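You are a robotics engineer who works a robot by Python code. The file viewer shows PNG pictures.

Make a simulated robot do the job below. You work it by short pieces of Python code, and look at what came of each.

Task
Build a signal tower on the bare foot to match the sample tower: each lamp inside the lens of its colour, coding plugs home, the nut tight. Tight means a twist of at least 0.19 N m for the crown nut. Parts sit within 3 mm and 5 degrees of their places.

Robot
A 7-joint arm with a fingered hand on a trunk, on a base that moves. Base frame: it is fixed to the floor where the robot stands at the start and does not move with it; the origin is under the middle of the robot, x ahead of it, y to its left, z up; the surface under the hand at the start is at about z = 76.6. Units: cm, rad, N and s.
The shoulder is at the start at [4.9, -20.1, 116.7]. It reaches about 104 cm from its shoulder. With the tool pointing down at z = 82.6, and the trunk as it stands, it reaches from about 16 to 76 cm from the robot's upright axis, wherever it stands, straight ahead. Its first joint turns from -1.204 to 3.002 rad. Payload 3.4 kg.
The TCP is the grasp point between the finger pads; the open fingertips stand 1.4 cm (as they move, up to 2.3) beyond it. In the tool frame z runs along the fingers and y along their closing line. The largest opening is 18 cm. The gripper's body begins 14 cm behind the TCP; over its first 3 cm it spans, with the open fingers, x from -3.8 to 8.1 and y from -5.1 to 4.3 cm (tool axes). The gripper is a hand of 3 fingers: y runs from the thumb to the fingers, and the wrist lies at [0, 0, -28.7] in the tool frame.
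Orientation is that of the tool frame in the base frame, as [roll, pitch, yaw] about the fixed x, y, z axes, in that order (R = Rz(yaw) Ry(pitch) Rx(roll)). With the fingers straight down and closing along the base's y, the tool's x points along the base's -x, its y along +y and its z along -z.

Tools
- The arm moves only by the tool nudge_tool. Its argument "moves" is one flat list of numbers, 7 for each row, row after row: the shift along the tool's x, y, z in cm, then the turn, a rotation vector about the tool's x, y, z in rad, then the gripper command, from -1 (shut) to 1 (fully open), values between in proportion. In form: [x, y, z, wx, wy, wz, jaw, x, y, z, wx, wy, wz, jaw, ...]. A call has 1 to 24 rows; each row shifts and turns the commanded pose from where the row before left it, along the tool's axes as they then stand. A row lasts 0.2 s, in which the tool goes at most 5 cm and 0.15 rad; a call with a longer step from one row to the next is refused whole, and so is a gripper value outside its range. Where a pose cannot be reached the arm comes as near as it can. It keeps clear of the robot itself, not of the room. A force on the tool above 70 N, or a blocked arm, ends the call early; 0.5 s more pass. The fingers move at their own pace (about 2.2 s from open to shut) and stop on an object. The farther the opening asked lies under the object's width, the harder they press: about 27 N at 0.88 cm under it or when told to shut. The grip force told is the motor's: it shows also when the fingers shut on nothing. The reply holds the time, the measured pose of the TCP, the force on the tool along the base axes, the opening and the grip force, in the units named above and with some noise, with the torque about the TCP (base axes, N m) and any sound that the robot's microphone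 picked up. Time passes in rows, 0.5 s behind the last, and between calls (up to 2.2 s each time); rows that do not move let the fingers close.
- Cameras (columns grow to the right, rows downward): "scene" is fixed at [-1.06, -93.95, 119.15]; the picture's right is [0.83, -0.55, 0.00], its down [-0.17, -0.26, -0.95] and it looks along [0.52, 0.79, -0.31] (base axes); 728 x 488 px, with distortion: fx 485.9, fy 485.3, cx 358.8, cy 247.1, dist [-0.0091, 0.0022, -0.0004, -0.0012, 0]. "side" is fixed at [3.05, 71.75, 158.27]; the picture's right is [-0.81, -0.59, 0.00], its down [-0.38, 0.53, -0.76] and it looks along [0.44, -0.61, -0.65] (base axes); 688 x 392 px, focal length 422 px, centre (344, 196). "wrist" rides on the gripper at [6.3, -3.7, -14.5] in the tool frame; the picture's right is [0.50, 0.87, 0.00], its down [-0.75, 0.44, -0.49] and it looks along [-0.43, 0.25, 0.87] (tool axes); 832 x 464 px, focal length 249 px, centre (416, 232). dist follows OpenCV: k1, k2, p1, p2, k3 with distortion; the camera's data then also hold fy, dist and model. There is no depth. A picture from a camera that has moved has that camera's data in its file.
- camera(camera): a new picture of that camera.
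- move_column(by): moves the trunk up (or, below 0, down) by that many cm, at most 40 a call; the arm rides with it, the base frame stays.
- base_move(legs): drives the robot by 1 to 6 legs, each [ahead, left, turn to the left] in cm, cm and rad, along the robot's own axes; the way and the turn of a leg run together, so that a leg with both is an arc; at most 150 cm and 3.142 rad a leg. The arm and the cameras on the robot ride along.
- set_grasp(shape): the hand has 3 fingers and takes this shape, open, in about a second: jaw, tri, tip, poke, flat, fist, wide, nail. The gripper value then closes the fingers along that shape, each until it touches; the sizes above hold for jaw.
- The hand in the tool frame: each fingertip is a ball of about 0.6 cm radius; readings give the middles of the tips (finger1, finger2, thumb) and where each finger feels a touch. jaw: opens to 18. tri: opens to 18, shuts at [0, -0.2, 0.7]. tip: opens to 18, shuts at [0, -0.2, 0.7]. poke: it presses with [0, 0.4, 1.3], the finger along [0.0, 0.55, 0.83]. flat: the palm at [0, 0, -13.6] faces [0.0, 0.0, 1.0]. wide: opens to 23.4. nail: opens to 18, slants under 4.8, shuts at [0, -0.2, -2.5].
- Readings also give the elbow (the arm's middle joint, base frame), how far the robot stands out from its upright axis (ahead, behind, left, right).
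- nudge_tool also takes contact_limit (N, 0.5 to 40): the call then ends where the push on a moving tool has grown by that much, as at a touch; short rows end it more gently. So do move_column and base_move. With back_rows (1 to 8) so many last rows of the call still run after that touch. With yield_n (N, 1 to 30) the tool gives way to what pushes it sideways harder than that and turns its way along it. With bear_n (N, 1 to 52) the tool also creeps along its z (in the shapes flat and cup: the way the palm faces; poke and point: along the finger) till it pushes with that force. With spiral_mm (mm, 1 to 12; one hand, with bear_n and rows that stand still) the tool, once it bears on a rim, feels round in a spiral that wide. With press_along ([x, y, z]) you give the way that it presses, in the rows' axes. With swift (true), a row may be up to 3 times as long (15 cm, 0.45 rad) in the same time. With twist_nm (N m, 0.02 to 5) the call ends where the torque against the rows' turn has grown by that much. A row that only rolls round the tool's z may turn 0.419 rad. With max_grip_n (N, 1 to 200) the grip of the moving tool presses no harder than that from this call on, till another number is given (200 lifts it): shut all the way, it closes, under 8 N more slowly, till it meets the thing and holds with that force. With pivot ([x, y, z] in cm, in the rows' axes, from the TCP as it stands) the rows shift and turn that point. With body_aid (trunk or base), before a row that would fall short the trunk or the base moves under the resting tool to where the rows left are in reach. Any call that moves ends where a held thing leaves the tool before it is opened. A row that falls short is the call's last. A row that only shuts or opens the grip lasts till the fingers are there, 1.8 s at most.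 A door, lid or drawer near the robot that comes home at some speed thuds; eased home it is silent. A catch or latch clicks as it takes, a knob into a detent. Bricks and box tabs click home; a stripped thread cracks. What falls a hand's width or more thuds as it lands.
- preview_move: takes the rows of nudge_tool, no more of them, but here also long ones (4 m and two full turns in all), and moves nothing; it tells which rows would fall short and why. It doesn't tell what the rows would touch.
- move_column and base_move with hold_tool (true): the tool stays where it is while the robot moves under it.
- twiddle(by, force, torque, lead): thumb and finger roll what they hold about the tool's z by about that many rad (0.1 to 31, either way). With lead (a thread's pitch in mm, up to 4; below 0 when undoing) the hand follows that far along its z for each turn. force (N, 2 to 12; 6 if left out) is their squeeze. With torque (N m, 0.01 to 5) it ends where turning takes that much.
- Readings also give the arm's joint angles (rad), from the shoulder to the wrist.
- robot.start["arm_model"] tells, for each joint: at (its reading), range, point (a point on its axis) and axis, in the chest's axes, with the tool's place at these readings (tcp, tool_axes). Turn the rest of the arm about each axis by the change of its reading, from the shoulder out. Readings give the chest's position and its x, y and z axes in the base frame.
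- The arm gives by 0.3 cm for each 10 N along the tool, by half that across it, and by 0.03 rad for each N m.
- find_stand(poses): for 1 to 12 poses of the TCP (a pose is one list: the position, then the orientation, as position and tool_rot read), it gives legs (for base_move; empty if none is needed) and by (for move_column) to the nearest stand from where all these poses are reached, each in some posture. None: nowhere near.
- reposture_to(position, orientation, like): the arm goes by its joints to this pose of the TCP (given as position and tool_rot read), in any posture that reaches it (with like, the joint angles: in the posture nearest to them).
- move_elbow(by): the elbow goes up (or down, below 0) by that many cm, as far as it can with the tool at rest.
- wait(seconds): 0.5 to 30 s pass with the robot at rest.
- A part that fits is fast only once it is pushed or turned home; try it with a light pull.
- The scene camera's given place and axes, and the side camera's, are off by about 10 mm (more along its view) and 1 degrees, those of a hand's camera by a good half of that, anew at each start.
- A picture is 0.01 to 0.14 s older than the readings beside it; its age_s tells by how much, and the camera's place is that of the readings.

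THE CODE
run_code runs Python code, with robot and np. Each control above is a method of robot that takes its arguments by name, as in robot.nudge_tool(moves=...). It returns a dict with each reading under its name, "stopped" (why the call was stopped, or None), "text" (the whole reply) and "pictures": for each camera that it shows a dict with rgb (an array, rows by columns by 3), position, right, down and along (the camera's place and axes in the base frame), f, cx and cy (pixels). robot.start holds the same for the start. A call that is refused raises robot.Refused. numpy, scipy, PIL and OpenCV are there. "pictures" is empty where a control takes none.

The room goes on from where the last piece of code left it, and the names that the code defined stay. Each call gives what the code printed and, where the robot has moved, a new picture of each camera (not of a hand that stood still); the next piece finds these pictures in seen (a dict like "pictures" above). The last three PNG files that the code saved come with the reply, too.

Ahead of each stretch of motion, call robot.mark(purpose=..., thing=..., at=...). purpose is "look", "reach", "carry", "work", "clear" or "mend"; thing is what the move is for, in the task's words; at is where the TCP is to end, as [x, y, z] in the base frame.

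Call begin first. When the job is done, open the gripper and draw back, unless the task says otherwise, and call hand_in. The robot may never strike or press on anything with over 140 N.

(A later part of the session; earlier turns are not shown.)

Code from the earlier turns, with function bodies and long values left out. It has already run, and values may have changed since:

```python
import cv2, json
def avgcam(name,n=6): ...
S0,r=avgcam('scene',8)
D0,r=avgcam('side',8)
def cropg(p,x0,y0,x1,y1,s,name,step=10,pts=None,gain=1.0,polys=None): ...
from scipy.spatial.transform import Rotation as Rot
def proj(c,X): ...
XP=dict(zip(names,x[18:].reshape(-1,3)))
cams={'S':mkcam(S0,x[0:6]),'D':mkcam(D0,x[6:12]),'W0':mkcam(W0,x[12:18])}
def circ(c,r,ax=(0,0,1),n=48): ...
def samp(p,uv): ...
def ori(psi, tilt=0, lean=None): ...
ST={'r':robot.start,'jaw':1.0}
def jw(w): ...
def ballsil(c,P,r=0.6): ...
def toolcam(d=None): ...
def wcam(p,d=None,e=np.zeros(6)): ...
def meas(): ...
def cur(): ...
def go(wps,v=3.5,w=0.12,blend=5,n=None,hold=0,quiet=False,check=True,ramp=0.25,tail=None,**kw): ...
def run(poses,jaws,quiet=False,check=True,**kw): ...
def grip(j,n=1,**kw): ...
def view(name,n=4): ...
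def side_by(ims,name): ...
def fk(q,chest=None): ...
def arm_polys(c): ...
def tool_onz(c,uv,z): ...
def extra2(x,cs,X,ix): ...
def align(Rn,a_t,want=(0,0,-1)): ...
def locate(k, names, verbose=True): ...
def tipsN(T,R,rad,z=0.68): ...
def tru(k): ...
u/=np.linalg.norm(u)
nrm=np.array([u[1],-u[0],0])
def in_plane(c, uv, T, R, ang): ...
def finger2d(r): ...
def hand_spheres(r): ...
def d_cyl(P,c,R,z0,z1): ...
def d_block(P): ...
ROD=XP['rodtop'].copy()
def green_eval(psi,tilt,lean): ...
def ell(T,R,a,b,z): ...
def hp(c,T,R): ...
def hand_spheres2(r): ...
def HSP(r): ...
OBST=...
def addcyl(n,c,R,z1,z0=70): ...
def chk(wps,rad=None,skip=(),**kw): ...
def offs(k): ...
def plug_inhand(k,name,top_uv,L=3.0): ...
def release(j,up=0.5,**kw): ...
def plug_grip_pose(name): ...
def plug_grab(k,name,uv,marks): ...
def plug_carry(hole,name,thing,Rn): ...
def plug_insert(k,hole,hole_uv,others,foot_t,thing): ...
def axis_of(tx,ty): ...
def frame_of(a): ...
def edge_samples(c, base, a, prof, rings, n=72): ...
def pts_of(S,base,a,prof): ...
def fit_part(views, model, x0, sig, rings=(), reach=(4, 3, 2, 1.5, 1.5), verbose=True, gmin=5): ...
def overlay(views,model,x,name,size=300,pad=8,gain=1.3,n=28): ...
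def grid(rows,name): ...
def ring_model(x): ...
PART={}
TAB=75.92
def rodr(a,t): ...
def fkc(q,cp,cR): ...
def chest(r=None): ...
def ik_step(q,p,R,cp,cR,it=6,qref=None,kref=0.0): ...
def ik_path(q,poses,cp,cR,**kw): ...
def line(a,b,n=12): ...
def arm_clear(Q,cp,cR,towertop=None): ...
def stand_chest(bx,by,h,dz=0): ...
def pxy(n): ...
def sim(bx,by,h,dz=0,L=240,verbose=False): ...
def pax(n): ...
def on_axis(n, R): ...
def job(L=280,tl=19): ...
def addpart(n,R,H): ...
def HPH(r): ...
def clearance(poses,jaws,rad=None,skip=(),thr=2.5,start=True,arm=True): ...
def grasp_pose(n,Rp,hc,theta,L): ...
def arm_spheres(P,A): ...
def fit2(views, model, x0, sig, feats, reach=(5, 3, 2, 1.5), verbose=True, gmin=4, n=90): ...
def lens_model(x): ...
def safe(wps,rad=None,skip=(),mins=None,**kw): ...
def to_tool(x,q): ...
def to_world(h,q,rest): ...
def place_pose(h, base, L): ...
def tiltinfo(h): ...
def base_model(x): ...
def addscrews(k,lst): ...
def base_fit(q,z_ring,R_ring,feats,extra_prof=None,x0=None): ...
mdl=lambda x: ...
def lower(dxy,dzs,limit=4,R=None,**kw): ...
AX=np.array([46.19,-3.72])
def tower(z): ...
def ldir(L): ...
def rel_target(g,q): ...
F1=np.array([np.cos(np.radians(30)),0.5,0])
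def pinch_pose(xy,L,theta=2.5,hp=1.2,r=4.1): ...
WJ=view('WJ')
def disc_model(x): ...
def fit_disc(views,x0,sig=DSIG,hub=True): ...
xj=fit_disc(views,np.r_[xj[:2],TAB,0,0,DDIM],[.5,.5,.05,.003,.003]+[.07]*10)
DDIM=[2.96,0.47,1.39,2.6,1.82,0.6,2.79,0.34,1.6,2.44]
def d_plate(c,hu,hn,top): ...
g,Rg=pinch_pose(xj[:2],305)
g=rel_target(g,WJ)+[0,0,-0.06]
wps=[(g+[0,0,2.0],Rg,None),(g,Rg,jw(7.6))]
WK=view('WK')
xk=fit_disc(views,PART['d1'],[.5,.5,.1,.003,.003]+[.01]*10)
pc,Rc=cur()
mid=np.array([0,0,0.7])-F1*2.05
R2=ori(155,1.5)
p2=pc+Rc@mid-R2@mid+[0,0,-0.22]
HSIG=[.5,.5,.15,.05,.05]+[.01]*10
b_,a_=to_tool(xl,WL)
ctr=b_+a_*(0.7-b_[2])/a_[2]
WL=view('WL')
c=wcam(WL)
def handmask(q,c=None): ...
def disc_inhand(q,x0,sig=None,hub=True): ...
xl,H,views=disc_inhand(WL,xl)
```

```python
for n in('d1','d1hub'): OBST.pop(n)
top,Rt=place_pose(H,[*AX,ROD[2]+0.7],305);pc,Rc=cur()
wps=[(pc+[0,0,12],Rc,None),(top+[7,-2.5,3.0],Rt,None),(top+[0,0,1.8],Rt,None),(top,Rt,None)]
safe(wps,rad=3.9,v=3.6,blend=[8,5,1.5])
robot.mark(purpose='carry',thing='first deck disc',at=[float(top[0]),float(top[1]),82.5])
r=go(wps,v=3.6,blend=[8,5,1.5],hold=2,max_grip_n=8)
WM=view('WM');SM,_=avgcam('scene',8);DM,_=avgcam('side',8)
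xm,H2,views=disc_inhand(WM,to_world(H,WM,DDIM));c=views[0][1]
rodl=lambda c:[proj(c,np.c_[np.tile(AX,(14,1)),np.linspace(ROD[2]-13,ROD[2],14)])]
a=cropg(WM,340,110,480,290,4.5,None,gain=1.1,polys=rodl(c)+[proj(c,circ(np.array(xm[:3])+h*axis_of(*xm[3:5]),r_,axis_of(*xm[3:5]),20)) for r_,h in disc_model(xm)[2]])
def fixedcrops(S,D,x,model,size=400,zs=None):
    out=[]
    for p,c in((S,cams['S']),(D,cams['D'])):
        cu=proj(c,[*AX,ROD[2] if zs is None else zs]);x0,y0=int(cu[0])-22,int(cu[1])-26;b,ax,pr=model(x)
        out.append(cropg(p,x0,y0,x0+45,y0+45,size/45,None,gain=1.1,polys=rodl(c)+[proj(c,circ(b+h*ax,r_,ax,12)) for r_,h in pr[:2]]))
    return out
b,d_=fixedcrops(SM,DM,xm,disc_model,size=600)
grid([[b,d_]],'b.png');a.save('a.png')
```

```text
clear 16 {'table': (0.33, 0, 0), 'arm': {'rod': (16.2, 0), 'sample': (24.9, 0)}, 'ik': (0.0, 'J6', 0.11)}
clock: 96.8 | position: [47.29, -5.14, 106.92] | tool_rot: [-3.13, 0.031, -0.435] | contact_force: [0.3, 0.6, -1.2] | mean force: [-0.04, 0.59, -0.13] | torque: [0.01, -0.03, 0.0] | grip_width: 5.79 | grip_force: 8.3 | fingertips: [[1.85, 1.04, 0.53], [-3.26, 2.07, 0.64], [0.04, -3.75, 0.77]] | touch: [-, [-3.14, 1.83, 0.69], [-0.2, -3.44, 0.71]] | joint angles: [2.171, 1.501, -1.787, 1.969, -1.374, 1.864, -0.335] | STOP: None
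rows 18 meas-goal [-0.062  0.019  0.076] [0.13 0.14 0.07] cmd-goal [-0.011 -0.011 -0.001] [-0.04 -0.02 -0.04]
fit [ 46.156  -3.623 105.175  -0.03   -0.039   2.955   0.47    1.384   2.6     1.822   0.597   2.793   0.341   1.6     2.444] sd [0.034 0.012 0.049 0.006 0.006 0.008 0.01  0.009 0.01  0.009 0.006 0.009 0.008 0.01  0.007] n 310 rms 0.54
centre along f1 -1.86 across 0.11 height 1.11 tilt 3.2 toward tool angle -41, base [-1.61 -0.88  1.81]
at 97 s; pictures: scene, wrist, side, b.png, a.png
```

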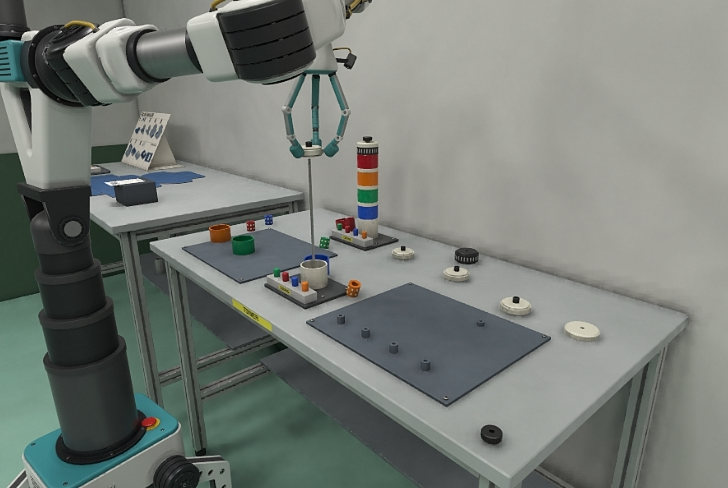

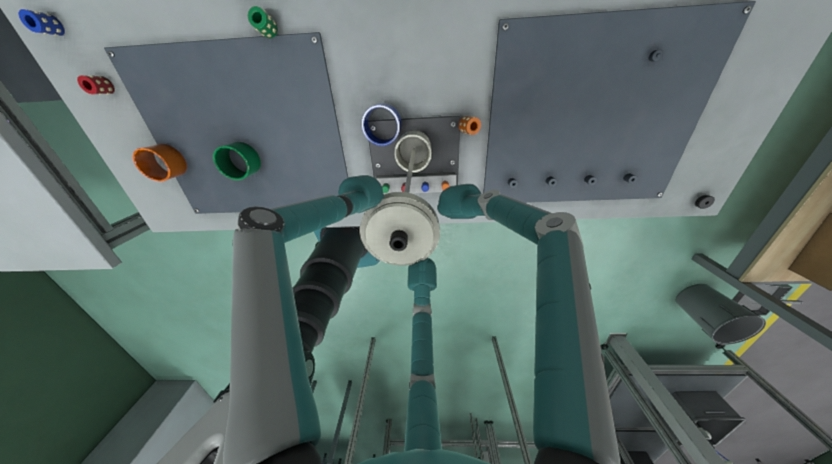

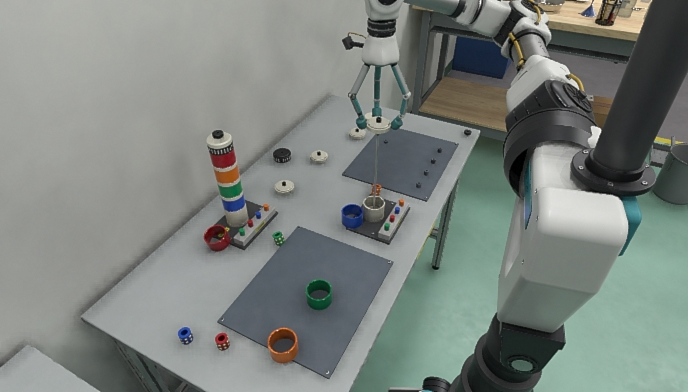

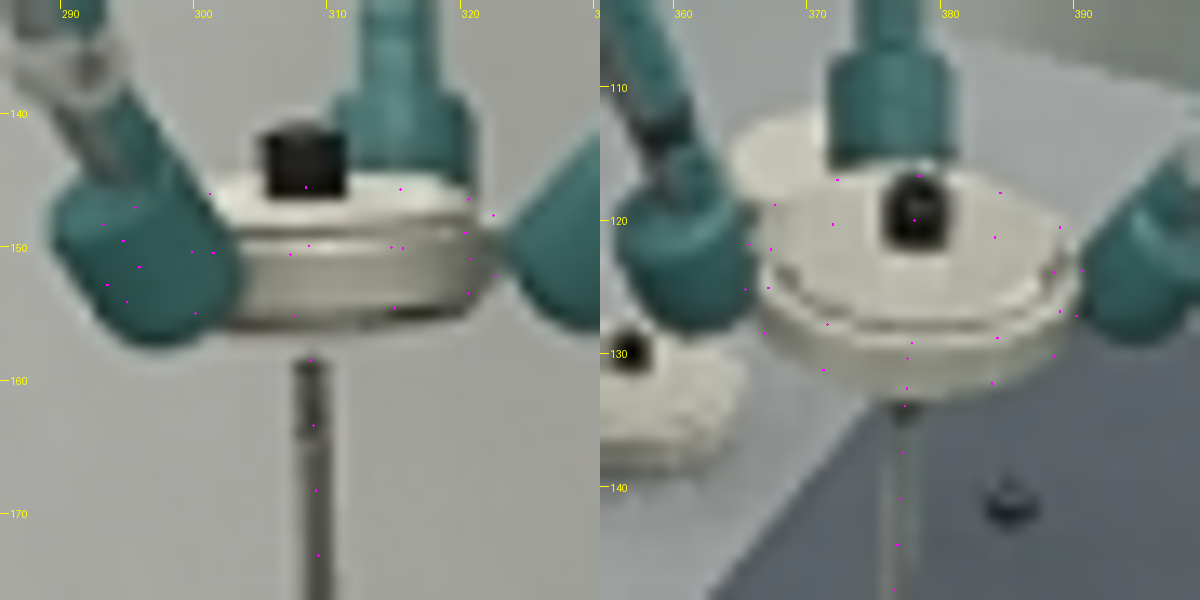

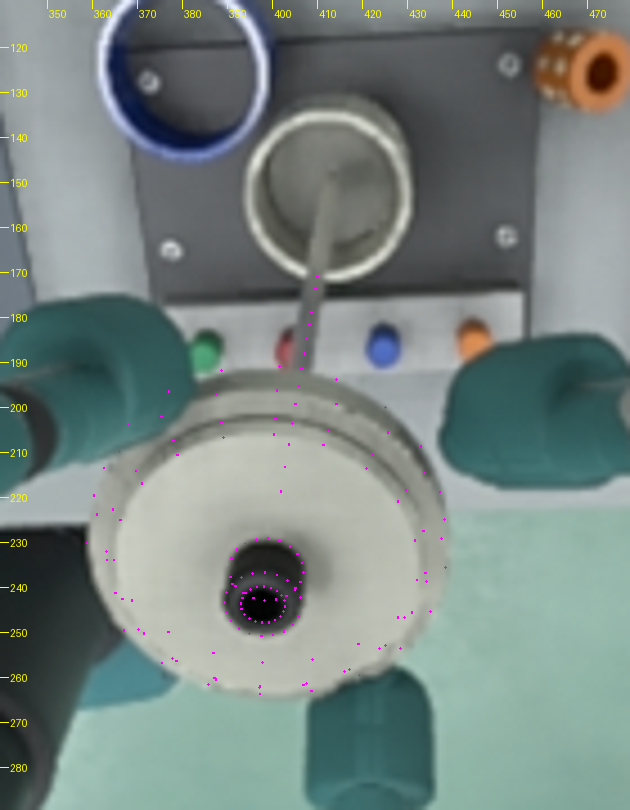

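```python
def fmask(c,q):
    # pixels of a fixed camera hidden by fingers that lie in front of the held part
    T,R=q['tcp'];m=np.zeros((488,728),np.uint8);cen=T+R@[0,0,0.7]
    for i in range(3):
        C,Rr,tag=HSP(float(np.hypot(*q['tips'][i,:2])))
        for P,rr,t in zip(C,Rr,tag):
            if t in(i,10+i): cv2.fillConvexPoly(m,ballsil(c,T+R@P,rr+0.12).round().astype(np.int32),1)
    return m
def rod_line(p,c,z0,z1,sign,m=None):
    # sideways offset (cm, along the picture's right) of the rod from AX
    zs=np.linspace(z0,z1,40);d=np.r_[AX,0]-c['C'];d[2]=0;d/=np.linalg.norm(d);n=np.array([d[1],-d[0],0]);s=np.arange(-0.9,0.901,0.02)
    P=np.c_[np.tile(AX,(40,1)),zs][:,None,:]+s[None,:,None]*n;col=samp(p,proj(c,P));bg=(col[:,:8].mean(1)[:,None]*(0.9-s)[None,:,None]+col[:,-8:].mean(1)[:,None]*(0.9+s)[None,:,None])/1.8
    g=np.linalg.norm((col-bg).mean(0),axis=1);w=np.clip(g/g.max()-0.25,0,0.35);return (w*s).sum()/w.sum(),n,(g>0.5*g.max()).sum()*0.02
print('scene',rod_line(S0,cams['S'],98,103,-1),rod_line(SM,cams['S'],98,103,-1),'side',rod_line(D0,cams['D'],95,102,1),rod_line(DM,cams['D'],95,102,1),'wrist',rod_line(WM,wcam(WM),88.5,90.5,-1))
FF=[(0,'edge',1,0),('sil',0,1),(3,'out',1,0),('sil',3,4,'out'),(4,'out',-1,0),(1,'in',1,0)]
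fv=[(SM,cams['S'],fmask(cams['S'],WM)),(DM,cams['D'],fmask(cams['D'],WM))]
x0=to_world(H,WM,DDIM)
xf=fit2(fv,disc_model,x0,HSIG,FF,reach=(1.5,1.2,1.0))
WF2=[(0,'edge',1,0),(6,'in',1,0),(1,'edge',-1,0),('sil',0,1),(3,'out',1,0),(4,'out',-1,0),('sil',3,4,'out'),(5,'out',0,0)]
xw=fit2(views,disc_model,x0,HSIG,WF2,reach=(2,1.5,1.2));print(x0[:5])
grid([overlay(fv,disc_model,xf,None,size=450,pad=4,n=14,gain=1.0)+overlay(views,disc_model,xw,None,size=450,pad=4,n=24,gain=1.0)],'a.png')
```

```text
scene (np.float64(-0.0001902210942221696), array([ 0.888, -0.46 ,  0.   ]), np.float64(0.5)) (np.float64(-0.0004261697141043378), array([ 0.888, -0.46 ,  0.   ]), np.float64(0.5)) side (np.float64(-0.038655091165580246), array([-0.869, -0.495,  0.   ]), np.float64(0.56)) (np.float64(-0.09049326304489988), array([-0.869, -0.495,  0.   ]), np.float64(0.44)) wrist (np.float64(-0.03467219980178771), array([0.093, 0.996, 0.   ]), np.float64(1.1))
fit [ 46.269  -3.74  105.057  -0.034   0.003   2.961   0.469   1.389   2.6     1.822   0.599   2.79    0.34    1.6     2.44 ] sd [0.078 0.097 0.032 0.024 0.017 0.01  0.01  0.01  0.01  0.01  0.01  0.01  0.01  0.01  0.01 ] n 214 rms 0.32
fit [ 46.114  -3.673 105.21   -0.012  -0.019   2.955   0.474   1.39    2.6     1.818   0.598   2.788   0.34    1.6     2.449] sd [0.03  0.01  0.045 0.006 0.005 0.008 0.01  0.01  0.01  0.01  0.006 0.009 0.007 0.01  0.008] n 311 rms 0.46
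[ 46.122  -3.698 105.21    0.002  -0.002]
at 97 s; pictures: a.png
```

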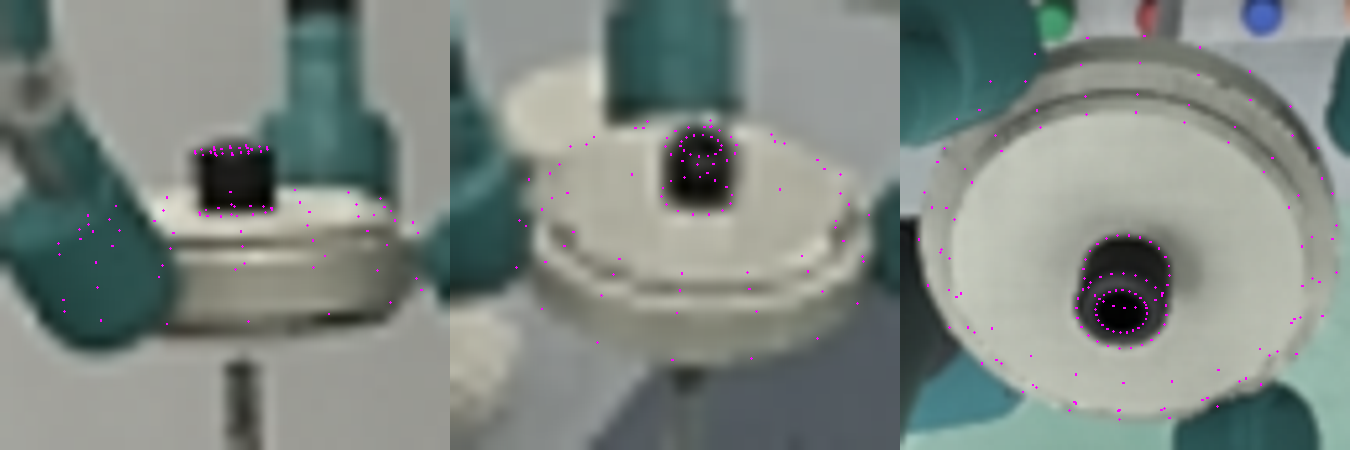

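```python
z0=meas()[0][2]
r=lower([0.0,0.04],[0.3,0.55,0.8,1.05,1.3,1.6,2.0,2.5,3.0],limit=3)
print('sunk',z0-meas()[0][2])
WN=view('WN');SN,_=avgcam('scene',4);DN,_=avgcam('side',4)
xn,H2,views=disc_inhand(WN,to_world(H,WN,DDIM))
grid([fixedcrops(SN,DN,xn,disc_model,size=450)+overlay(views,disc_model,xn,None,size=450,pad=4,n=24,gain=1.0)],'a.png')
```

```text
clock: 99.1 | position: [47.31, -5.06, 103.76] | tool_rot: [-3.13, 0.031, -0.434] | contact_force: [-0.1, -0.2, 0.8] | torque: [-0.05, 0.0, 0.02] | grip_width: 5.8 | grip_force: 7.9 | fingertips: [[1.85, 1.04, 0.53], [-3.26, 2.07, 0.64], [-0.04, -3.56, 0.68]] | touch: [-, [-3.09, 1.79, 0.78], [-0.11, -3.28, 0.71]] | joint angles: [2.117, 1.522, -1.808, 1.997, -1.412, 1.799, -0.34] | STOP: None
rows 9 meas-goal [-0.031  0.07  -0.083] [0.16 0.15 0.16] cmd-goal [ 0.045  0.01  -0.03 ] [ 0.07 -0.03 -0.02]
sunk 3.1599999999999966
fit [ 46.15   -3.534 101.989  -0.037  -0.048   2.953   0.47    1.382   2.6     1.824   0.599   2.793   0.351   1.6     2.443] sd [0.036 0.015 0.052 0.006 0.006 0.008 0.01  0.009 0.01  0.009 0.006 0.009 0.008 0.01  0.008] n 279 rms 0.56
centre along f1 -1.87 across 0.13 height 1.13 tilt 3.7 toward tool angle -47, base [-1.64 -0.88  1.83]
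at 99 s; pictures: scene, wrist, side, a.png
```

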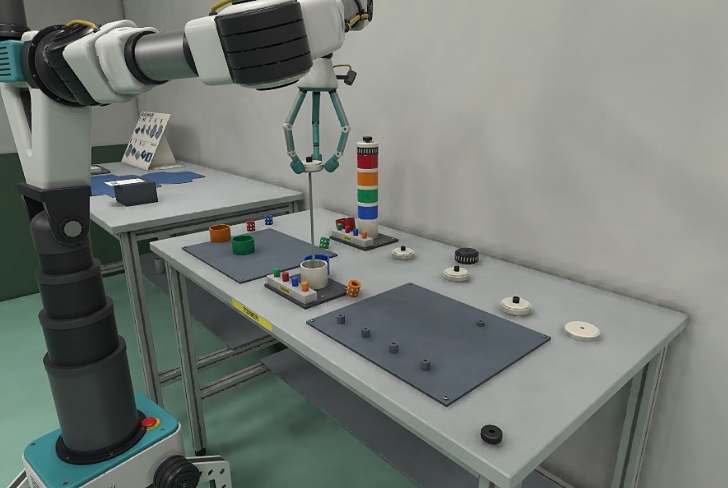

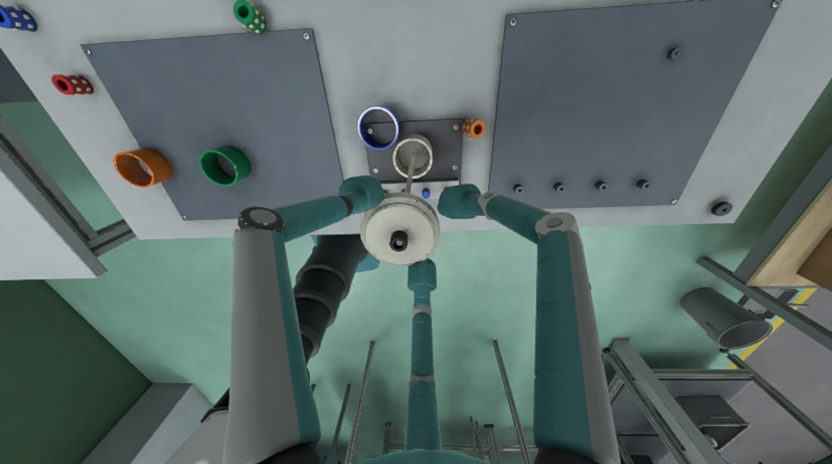

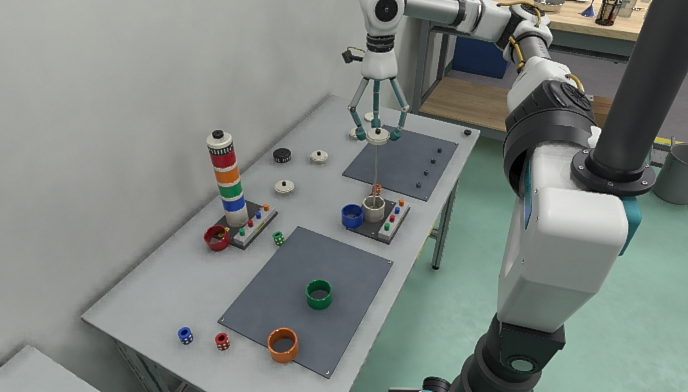

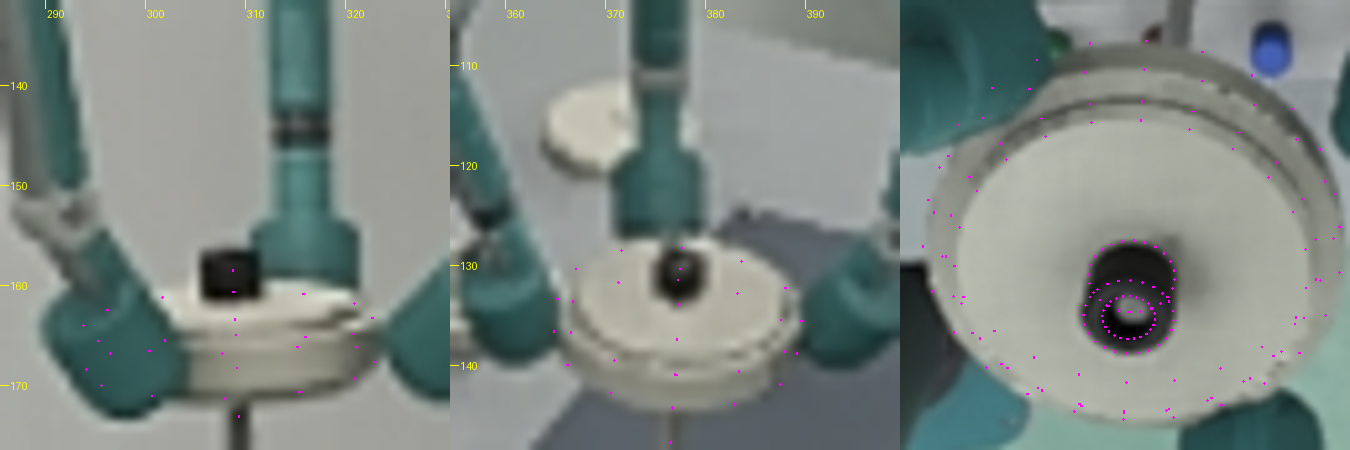

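```python
mid_t=H[0]+H[1]*(0.7-H[0][2])/H[1][2]
def pivot_poses(mid_t,L,dth,dz,n):
    pc,Rc=cur();m0=pc+Rc@mid_t;l=ldir(L);ax=np.array([-l[1],l[0],0]);out=[]
    for s in np.arange(1,n+1)/n:
        R=Rot.from_rotvec(ax*np.radians(dth)*s).as_matrix()@Rc;out.append((m0-[0,0,dz*s]-R@mid_t,R))
    return out
poses=pivot_poses(mid_t,305,11.5,9.0,9)
print(clearance(poses,[-1]*9,rad=3.8))
r=run(poses+[poses[-1]],[-1]*10,contact_limit=7,max_grip_n=7)
WO=view('WO');SO,_=avgcam('scene',4);DO,_=avgcam('side',4)
DISCW=[(6,'in',1,0),(1,'edge',-1,0),('sil',0,1),(3,'out',1,0),('sil',3,4,'out')]
T,R=WO['tcp'];m=T+R@mid_t;views=[(WO,wcam(WO),handmask(WO))]
xo=fit2(views,disc_model,np.r_[m-[0,0,1.1],0,0,DDIM],HSIG,DISCW,reach=(3,2,1.5));print(tiltinfo(to_tool(xo,WO)))
grid([fixedcrops(SO,DO,xo,disc_model,size=450,zs=m[2])+overlay(views,disc_model,xo,None,size=450,pad=14,n=24,gain=1.0)],'a.png')
```

```text
{'rod': (2.22, 9, 1), 'arm': {'rod': (15.6, 8), 'sample': (35.9, 8)}, 'ik': (0.0, 'J6', 0.23)}
clock: 103.4 | position: [47.3, -5.17, 94.39] | tool_rot: [-3.027, 0.2, -0.43] | contact_force: [-1.3, -0.1, 0.3] | torque: [0.03, -0.04, -0.01] | grip_width: 5.77 | grip_force: 6.8 | fingertips: [[1.85, 1.04, 0.51], [-3.44, 2.14, 0.68], [-0.05, -3.82, 0.72]] | touch: [-, [-3.2, 1.61, 0.7], [-0.19, -3.42, 0.72]] | joint angles: [1.936, 1.599, -1.899, 1.902, -1.361, 1.564, -0.524] | STOP: None
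rows 10 meas-goal [-0.138  0.025 -0.042] [ 0.05 -0.08 -0.27] cmd-goal [ 0.003 -0.025  0.038] [ 0.04 -0.01 -0.03]
fit [46.087 -3.546 93.128  0.018 -0.056  2.96   0.47   1.39   2.6    1.821  0.602  2.79   0.34   1.6    2.442] sd [0.046 0.016 0.052 0.006 0.005 0.009 0.01  0.01  0.01  0.01  0.007 0.01  0.01  0.01  0.009] n 150 rms 0.57
tilt 10.0 toward tool angle 24, base [-1.49 -0.78  1.69]
at 103 s; pictures: scene, wrist, side, a.png
```

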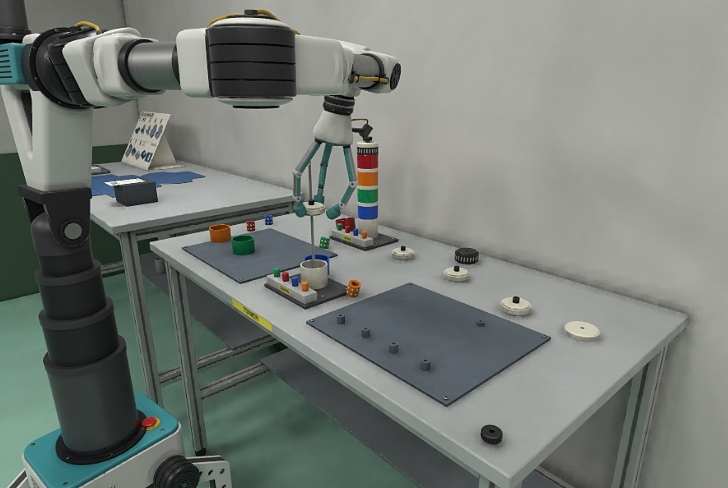

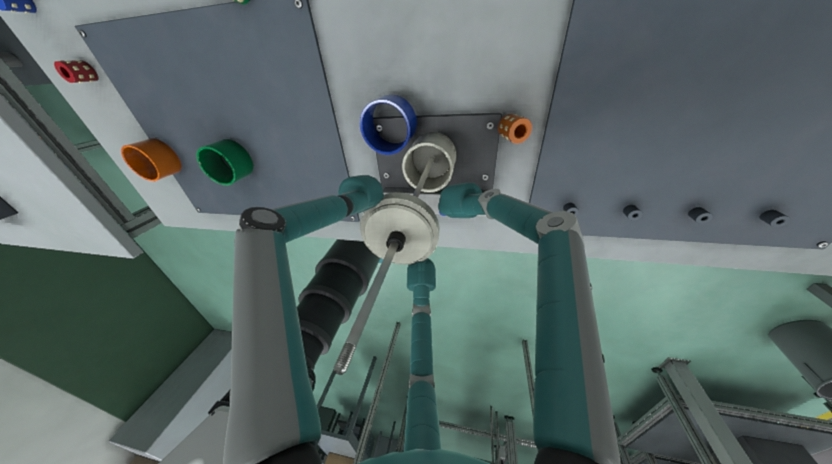

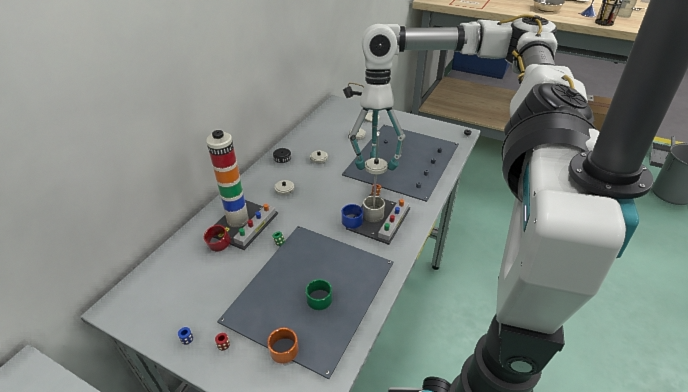

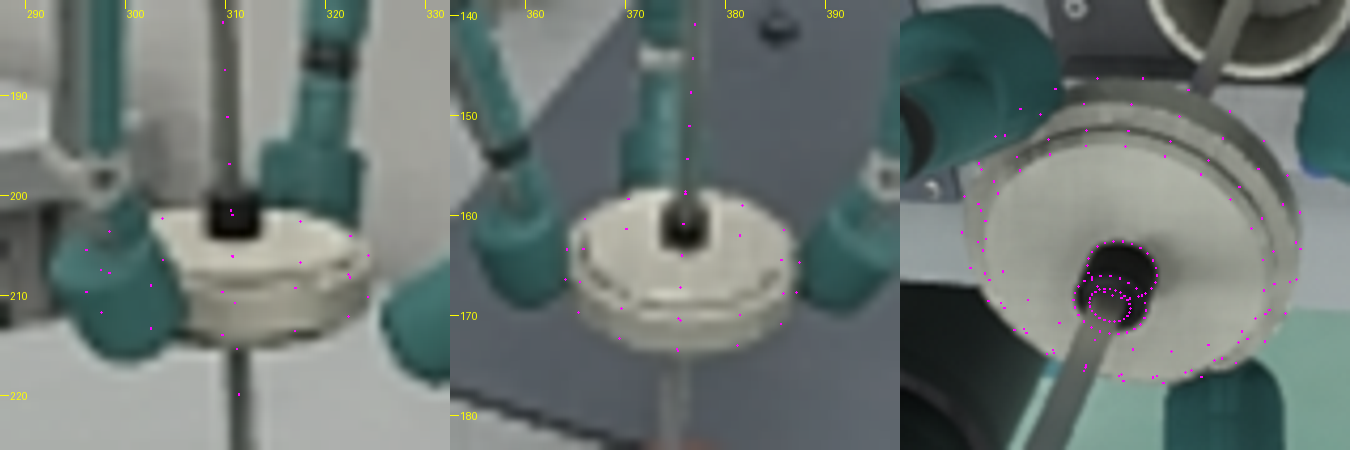

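```python
print(cur()); print(meas()); print(mid_t); print(OBST.keys())
```

```text
(array([47.441, -5.22 , 94.47 ]), array([[ 0.892, -0.431, -0.134],
       [-0.405, -0.895,  0.186],
       [-0.2  , -0.111, -0.973]]))
(array([47.3 , -5.17, 94.39]), array([[ 0.891, -0.435, -0.132],
       [-0.409, -0.894,  0.186],
       [-0.199, -0.112, -0.974]]))
[-1.643 -0.806  0.7  ]
dict_keys(['rod', 'block', 'sample', 'table', 'pO', 'pG', 'pR', 'pB', 'lensG', 'lensO', 'lensR', 'lensB', 'lampO', 'lampG', 'lampB', 'lampR', 'tower', 'd2', 'd2hub', 'd3', 'd3hub', 'd4', 'd4hub', 'buz', 'matR', 'matL', 'foot'])
at 103 s; pictures: none, as the robot has not moved
```

```python
pc,Rc=cur();L=305
print('pinch',pc+Rc@mid_t, meas()[0]+meas()[1]@mid_t)
for dth in (0,-1):
    P=pivot_poses(mid_t,L,dth,12.1,8)
    print(dth,clearance(P,[-1]*8,rad=3.95))
S,_=avgcam('scene',4);D,_=avgcam('side',4)
im=[]
for p,c in((S,cams['S']),(D,cams['D'])):
    cu=proj(c,[*AX,90]);x0,y0=int(cu[0])-70,int(cu[1])-80
    im.append(cropg(p,x0,y0,x0+140,y0+160,4,None,step=0))
side_by(im,'a.png')
```

```text
pinch [46.229 -3.703 94.206] [46.095 -3.648 94.125]
0 {'rod': (0.78, 4, 20), 'pB': (2.41, 8, 1), 'lensB': (1.1, 8, 2), 'tower': (0.15, 8, 1), 'arm': {'rod': (5.4, 7), 'sample': (32.4, 7)}, 'ik': (0.0, 'J6', 0.48)}
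-1 {'rod': (0.52, 8, 20), 'pB': (2.41, 8, 1), 'lensB': (1.1, 8, 2), 'tower': (0.14, 8, 1), 'arm': {'rod': (5.1, 7), 'sample': (32.4, 7)}, 'ik': (0.0, 'J6', 0.48)}
at 103 s; pictures: a.png
```

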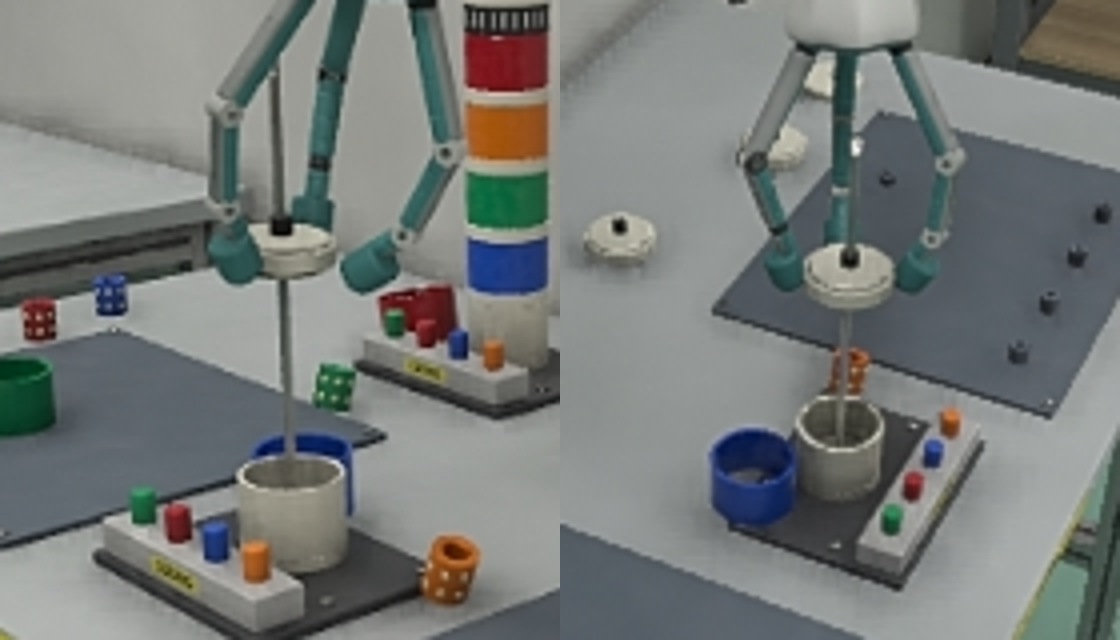

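```python
pc,Rc=cur()
robot.mark(purpose='carry',thing='first deck disc',at=[float(pc[0]),float(pc[1]),82.3])
r=go([(pc-[0,0,10.9],None,None)],v=2.0)
print(r['contact_force'])
if abs(r['contact_force'][2])<3:
    r=lower(np.zeros(2),[0.4,0.7,0.95,1.15,1.35,1.55],limit=3)
print('pinch',meas()[0]+meas()[1]@mid_t)
S,_=avgcam('scene',4);D,_=avgcam('side',4)
im=[]
for p,c in((S,cams['S']),(D,cams['D'])):
    cu=proj(c,[*AX,82]);x0,y0=int(cu[0])-35,int(cu[1])-35
    im.append(cropg(p,x0,y0,x0+70,y0+70,8,None,step=0))
side_by(im,'a.png')
```

```text
clock: 105.3 | position: [47.43, -5.16, 83.58] | tool_rot: [-3.028, 0.201, -0.428] | contact_force: [-0.6, -1.4, 0.0] | torque: [-0.03, 0.01, 0.02] | grip_width: 5.7 | grip_force: 6.6 | fingertips: [[1.85, 1.04, 0.51], [-3.26, 2.17, 0.67], [0.01, -3.58, 0.67]] | touch: [-, [-3.12, 1.86, 0.67], [-0.11, -3.35, 0.77]] | joint angles: [1.74, 1.555, -2.0, 1.859, -1.426, 1.281, -0.581] | STOP: None
rows 8 meas-goal [-0.011  0.06   0.01 ] [-0.03 -0.   -0.11] cmd-goal [-0.032  0.037 -0.036] [-0.01  0.04  0.02]
[-0.6, -1.4, 0.0]
clock: 107.0 | position: [47.47, -5.16, 82.53] | tool_rot: [-3.028, 0.201, -0.428] | contact_force: [-0.2, -1.0, -0.3] | torque: [-0.03, 0.01, 0.0] | grip_width: 5.7 | grip_force: 6.6 | fingertips: [[1.85, 1.04, 0.51], [-3.26, 2.17, 0.67], [0.01, -3.58, 0.67]] | touch: [-, [-3.27, 1.77, 0.7], [-0.19, -3.26, 0.73]] | joint angles: [1.716, 1.546, -2.007, 1.848, -1.429, 1.253, -0.588] | stopped in row 6: the force on the tool changed by as much as was asked; the commanded pose now lies on the row's line, as far along as the tool got | STOP: stopped in row 6: the force on the tool changed by as much as was asked; the commanded pose now lies on the row's line, as far along as the tool got
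rows 6 meas-goal [0.061 0.023 0.547] [-0.02 -0.04 -0.13] cmd-goal [0.006 0.006 0.523] [-0.02 -0.03 -0.03]
pinch [46.261 -3.641 82.266]
at 107 s; pictures: scene, wrist, side, a.png
```

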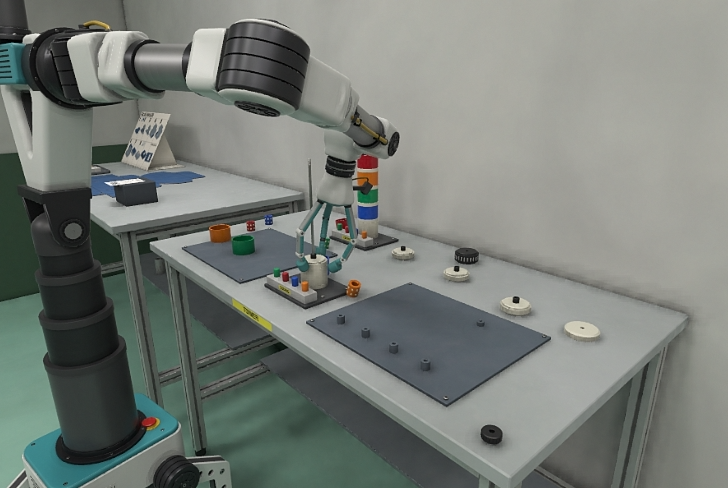

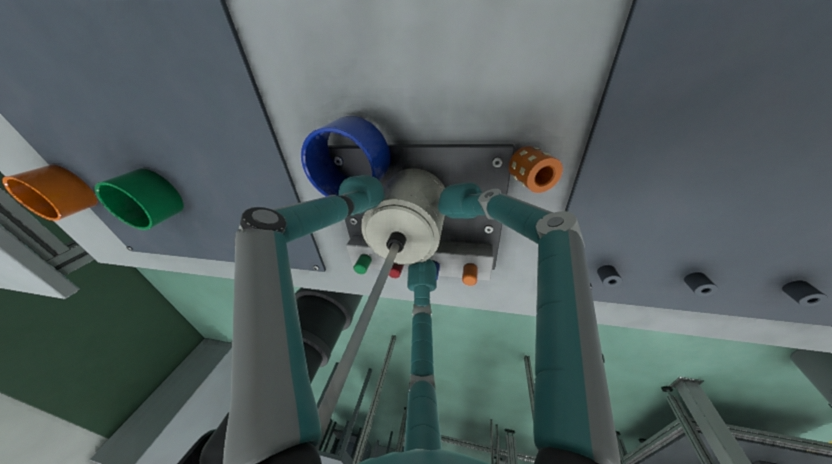

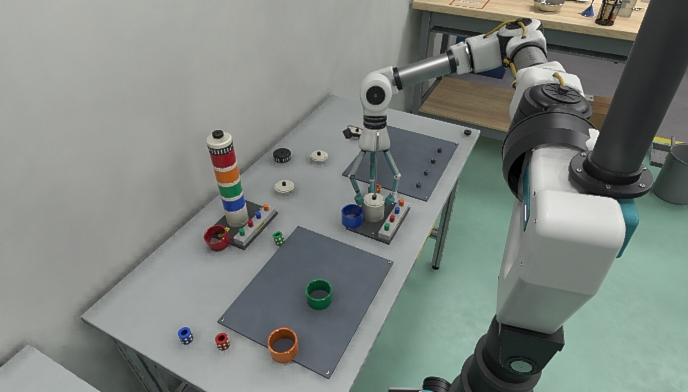

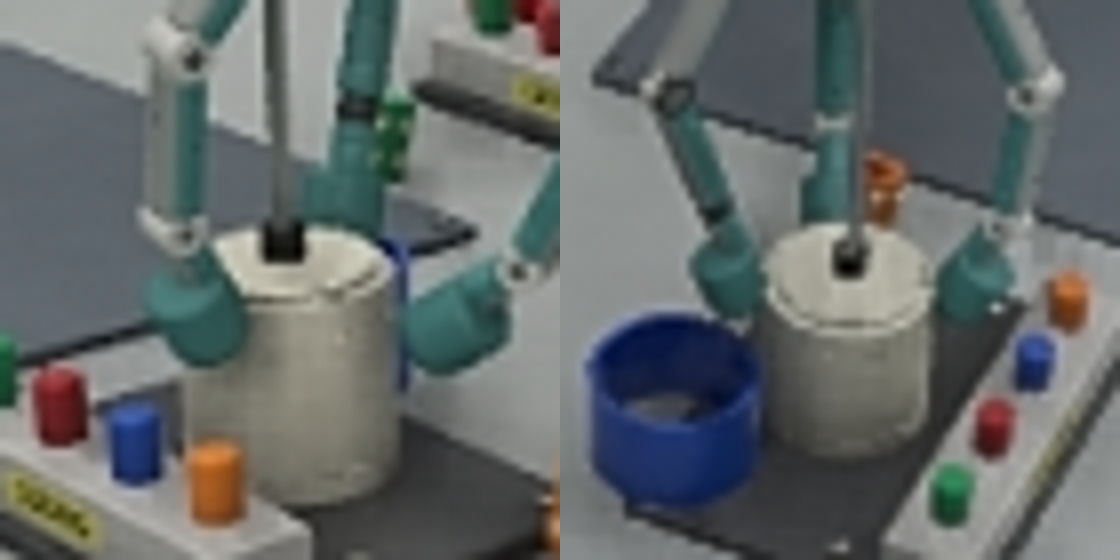

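```python
q=view('d1seat')
x0=np.r_[AX,81.05,0,0,DDIM]
views=[(q,wcam(q),handmask(q)),(S,cams['S'],None),(D,cams['D'],None)]
x=fit2(views,disc_model,x0,[.3,.3,.3,.05,.05]+[.005]*10,[(6,'in',1,0),(1,'in',-1,0),(3,'out',1,0),(4,'out',-1,0),('sil',3,4,'out')],reach=(2.5,1.5,1.2))
ims=overlay(views,disc_model,x,None,size=420)
raw=overlay(views,lambda x:(np.array(x[:3]),np.array([0,0,1.]),[(2.96,0.47),(0.6,2.79)]),x,None,size=420,n=3)
grid([ims,raw],'a.png')
```

```text
fit [46.238 -3.662 81.147  0.033 -0.044  2.965  0.47   1.392  2.6    1.818  0.598  2.79   0.34   1.6    2.444] sd [0.019 0.012 0.02  0.005 0.005 0.005 0.005 0.005 0.005 0.005 0.005 0.005 0.005 0.005 0.005] n 527 rms 0.59
at 107 s; pictures: a.png
```

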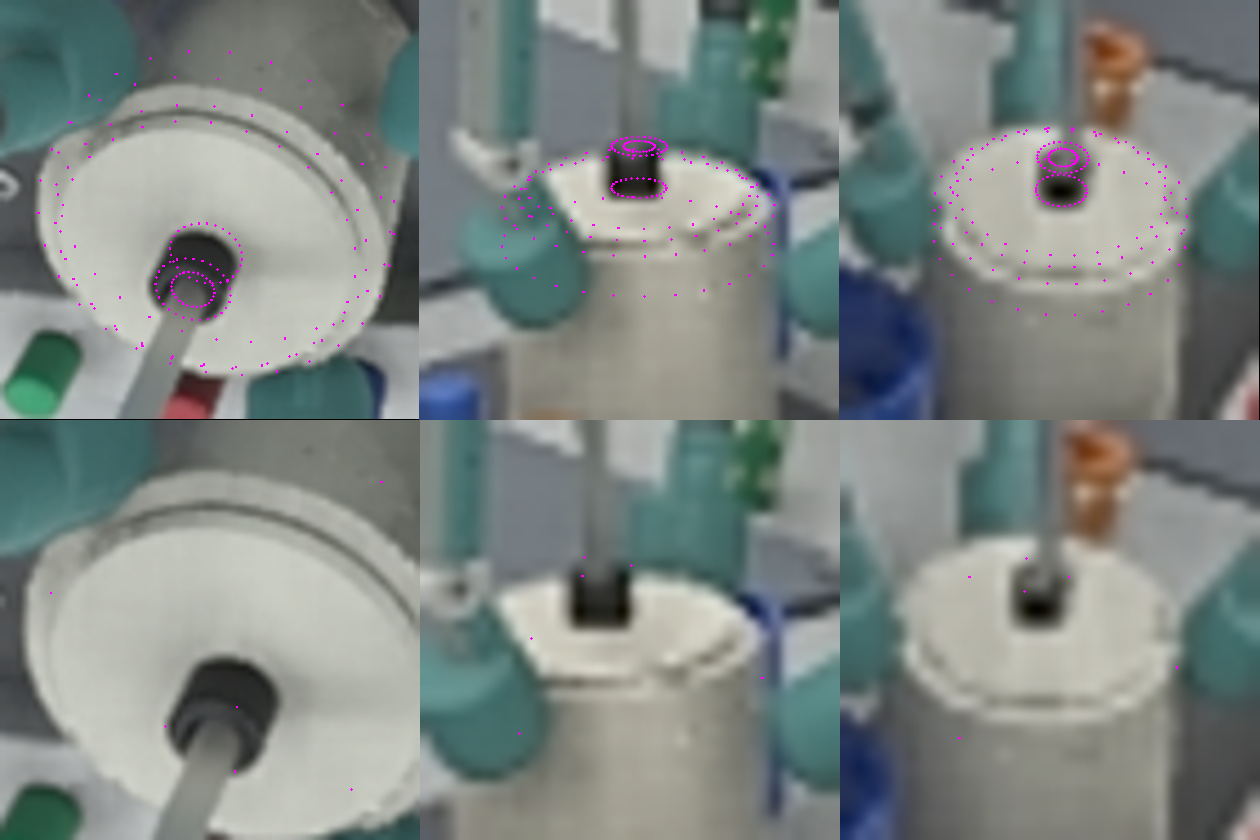

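```python
print(ST['r']['text'][:0], ST['jaw'])
tower(82.85)
PART['lampB'][2]=TAB;PART['lampB'][3:5]=0;PART['lampR'][2]=TAB;PART['lampR'][3:5]=0
pc,Rc=cur()
for L in (225,240,255,270):
    g,Rg=grasp_pose('lampB',1.25,1.75,20.5,L)
    pre=g+np.array([0,0,6.5])
    wps=[(pc+[0.3,-0.45,5],None,jw(7.6)),(pc+[0.5,-0.7,27.5],None,None),(pre+[-1,-6,10],Rg,jw(5)),(pre,Rg,jw(5))]
    print(L,g);chk(wps,v=4.5,blend=4)
    c=chk(wps+[(g,Rg,None)],v=4.5,blend=4,skip=('tower',))
```

```text
-1.0
225 [58.973 51.276 78.331]
clear 28 {'rod': (0.55, 1, 1), 'tower': (-1.55, 0, 2), 'arm': {'rod': (5.4, 0), 'sample': (19.8, 27)}, 'ik': (0.0, 'J6', 0.15)}
clear 30 {'rod': (0.54, 1, 1), 'table': (0.0, 30, 0), 'lampB': (1.16, 28, 0), 'lampR': (1.62, 30, 10), 'arm': {'rod': (5.4, 0), 'sample': (18.0, 29)}, 'ik': (0.0, 'J6', 0.14)}
240 [59.038 51.235 78.331]
clear 28 {'rod': (0.55, 1, 1), 'tower': (-1.55, 0, 2), 'arm': {'rod': (5.4, 0), 'sample': (18.3, 26)}, 'ik': (0.0, 'J6', 0.15)}
clear 30 {'rod': (0.54, 1, 1), 'table': (0.0, 30, 0), 'lampB': (1.16, 28, 0), 'matL': (2.29, 30, 10), 'arm': {'rod': (5.4, 0), 'sample': (16.5, 29)}, 'ik': (0.0, 'J6', 0.14)}
255 [59.111 51.212 78.331]
clear 28 {'rod': (0.55, 1, 1), 'tower': (-1.55, 0, 2), 'arm': {'rod': (5.4, 0), 'sample': (15.9, 27)}, 'ik': (0.0, 'J6', 0.15)}
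clear 29 {'rod': (0.55, 1, 1), 'table': (0.0, 29, 0), 'lampB': (1.17, 27, 0), 'matL': (2.2, 29, 10), 'arm': {'rod': (5.4, 0), 'sample': (14.4, 28)}, 'ik': (0.0, 'J6', 0.16)}
270 [59.187 51.209 78.331]
clear 27 {'rod': (0.55, 1, 1), 'tower': (-1.55, 0, 2), 'arm': {'rod': (5.5, 0), 'sample': (13.9, 25)}, 'ik': (0.0, 'J6', 0.14)}
clear 29 {'rod': (0.55, 1, 1), 'table': (0.0, 29, 0), 'lampB': (1.18, 29, 0), 'arm': {'rod': (5.4, 0), 'sample': (12.6, 27)}, 'ik': (0.0, 'J6', 0.16)}
at 107 s; pictures: none, as the robot has not moved
```

```python
pc,Rc=cur();L=245
robot.mark(purpose='clear',thing='first deck disc',at=[float(v) for v in pc+[0.5,-0.7,25]])
r=grip(jw(7.6),n=1)
pc,Rc=cur()
g,Rg=grasp_pose('lampB',1.25,2.0,20.5,L);pre=g+np.array([0,0,5.0])
wps=[(pc+[0.3,-0.45,5],None,jw(7.6)),(pc+[0.5,-0.7,27],None,None),(pre+[-1,-5,9],Rg,jw(4.0)),(pre,Rg,jw(4.0))]
safe(wps,v=4.5,blend=4,mins={'tower':0.05})
robot.mark(purpose='reach',thing='blue lamp',at=[float(v) for v in g])
r=go(wps,v=4.5,blend=4)
q=view('lampB1')
```

```text
clock: 108.5 | position: [47.43, -5.12, 82.48] | tool_rot: [-3.028, 0.201, -0.43] | contact_force: [-0.6, -0.6, -0.2] | mean force: [0.06, -0.5, 0.26] | torque: [-0.01, -0.01, 0.02] | grip_width: 7.66 | grip_force: 0.2 | fingertips: [[3.78, 2.17, 0.7], [-3.92, 2.18, 0.74], [0.02, -4.5, 0.67]] | joint angles: [1.716, 1.546, -2.007, 1.85, -1.431, 1.251, -0.585] | STOP: None
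rows 1 meas-goal [ 0.016  0.057 -0.026] [ 0.01 -0.01 -0.21] cmd-goal [-0.011 -0.021  0.012] [ 0.03 -0.02  0.1 ]
clear 28 {'rod': (0.74, 0, 20), 'pB': (2.13, 0, 1), 'lensB': (1.23, 0, 2), 'tower': (0.23, 1, 1), 'arm': {'rod': (5.5, 0), 'sample': (17.0, 27)}, 'ik': (0.0, 'J6', 0.16)}
clock: 115.2 | position: [59.06, 51.44, 83.77] | tool_rot: [-2.961, 0.306, -1.459] | contact_force: [-0.2, -0.4, 0.9] | torque: [0.03, 0.02, 0.01] | grip_width: 4.02 | grip_force: 0.1 | fingertips: [[2.31, 1.28, 0.73], [-2.16, 1.32, 0.67], [-0.02, -2.59, 0.68]] | joint angles: [1.546, 0.248, -1.766, 1.222, -1.63, 0.995, 1.223] | STOP: None
rows 28 meas-goal [-0.002  0.215  0.189] [-0.15  0.21 -0.17] cmd-goal [0.086 0.03  0.007] [ 0.03  0.03 -0.1 ]
at 115 s; pictures: scene, wrist, side
```

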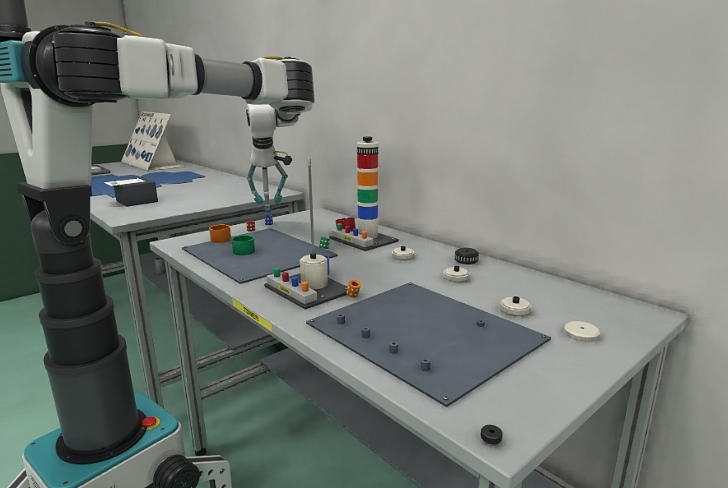

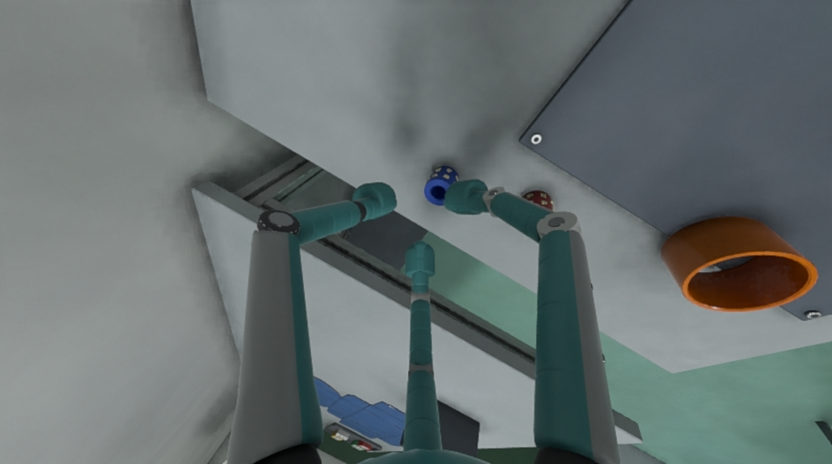

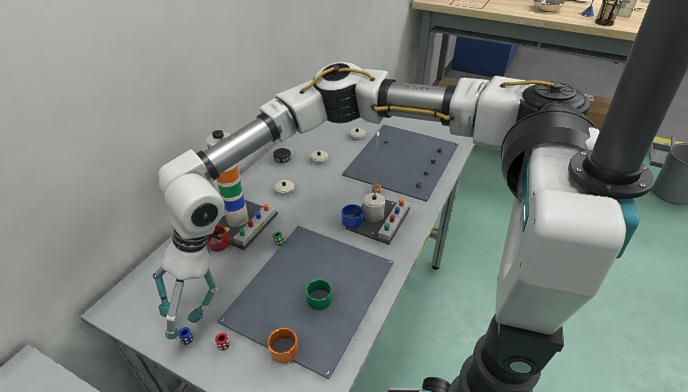

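```python
S,_=avgcam('scene',4);D,_=avgcam('side',4)
views=[(q,wcam(q),handmask(q))]
x0=np.r_[PART['lampB'][:2],TAB,0,0,1.25,2.75,0.65]
x=fit_part(views,ring_model,x0,[.5,.5,.02,.002,.002,.02,.15,.05],rings=[(1,0),(2,0)],reach=(5,4,3,2,1.5))
ims=overlay(views,ring_model,x,None,size=420)
cu=proj(wcam(q),x[:3]+[0,0,1.4]).astype(int)
ims.append(cropg(q,cu[0]-30,cu[1]-30,cu[0]+30,cu[1]+30,7,None,step=0,gain=1.3))
ims+=overlay([(D,cams['D'],None)],ring_model,x,None,size=420)
im=[]
for p,c in((S,cams['S']),(D,cams['D'])):
    cu=proj(c,[*AX,81]);x0,y0=int(cu[0])-25,int(cu[1])-25
    im.append(cropg(p,x0,y0,x0+50,y0+50,8,None,step=0))
grid([ims,im],'a.png')
print(q['cmd'][0]-q['tcp'][0])
```

```text
fit [58.79  51.761 75.922  0.    -0.     1.281  2.742  0.671] sd [0.011 0.02  0.02  0.002 0.002 0.008 0.031 0.01 ] n 185 rms 0.53
[ 0.088 -0.185 -0.182]
at 115 s; pictures: a.png
```

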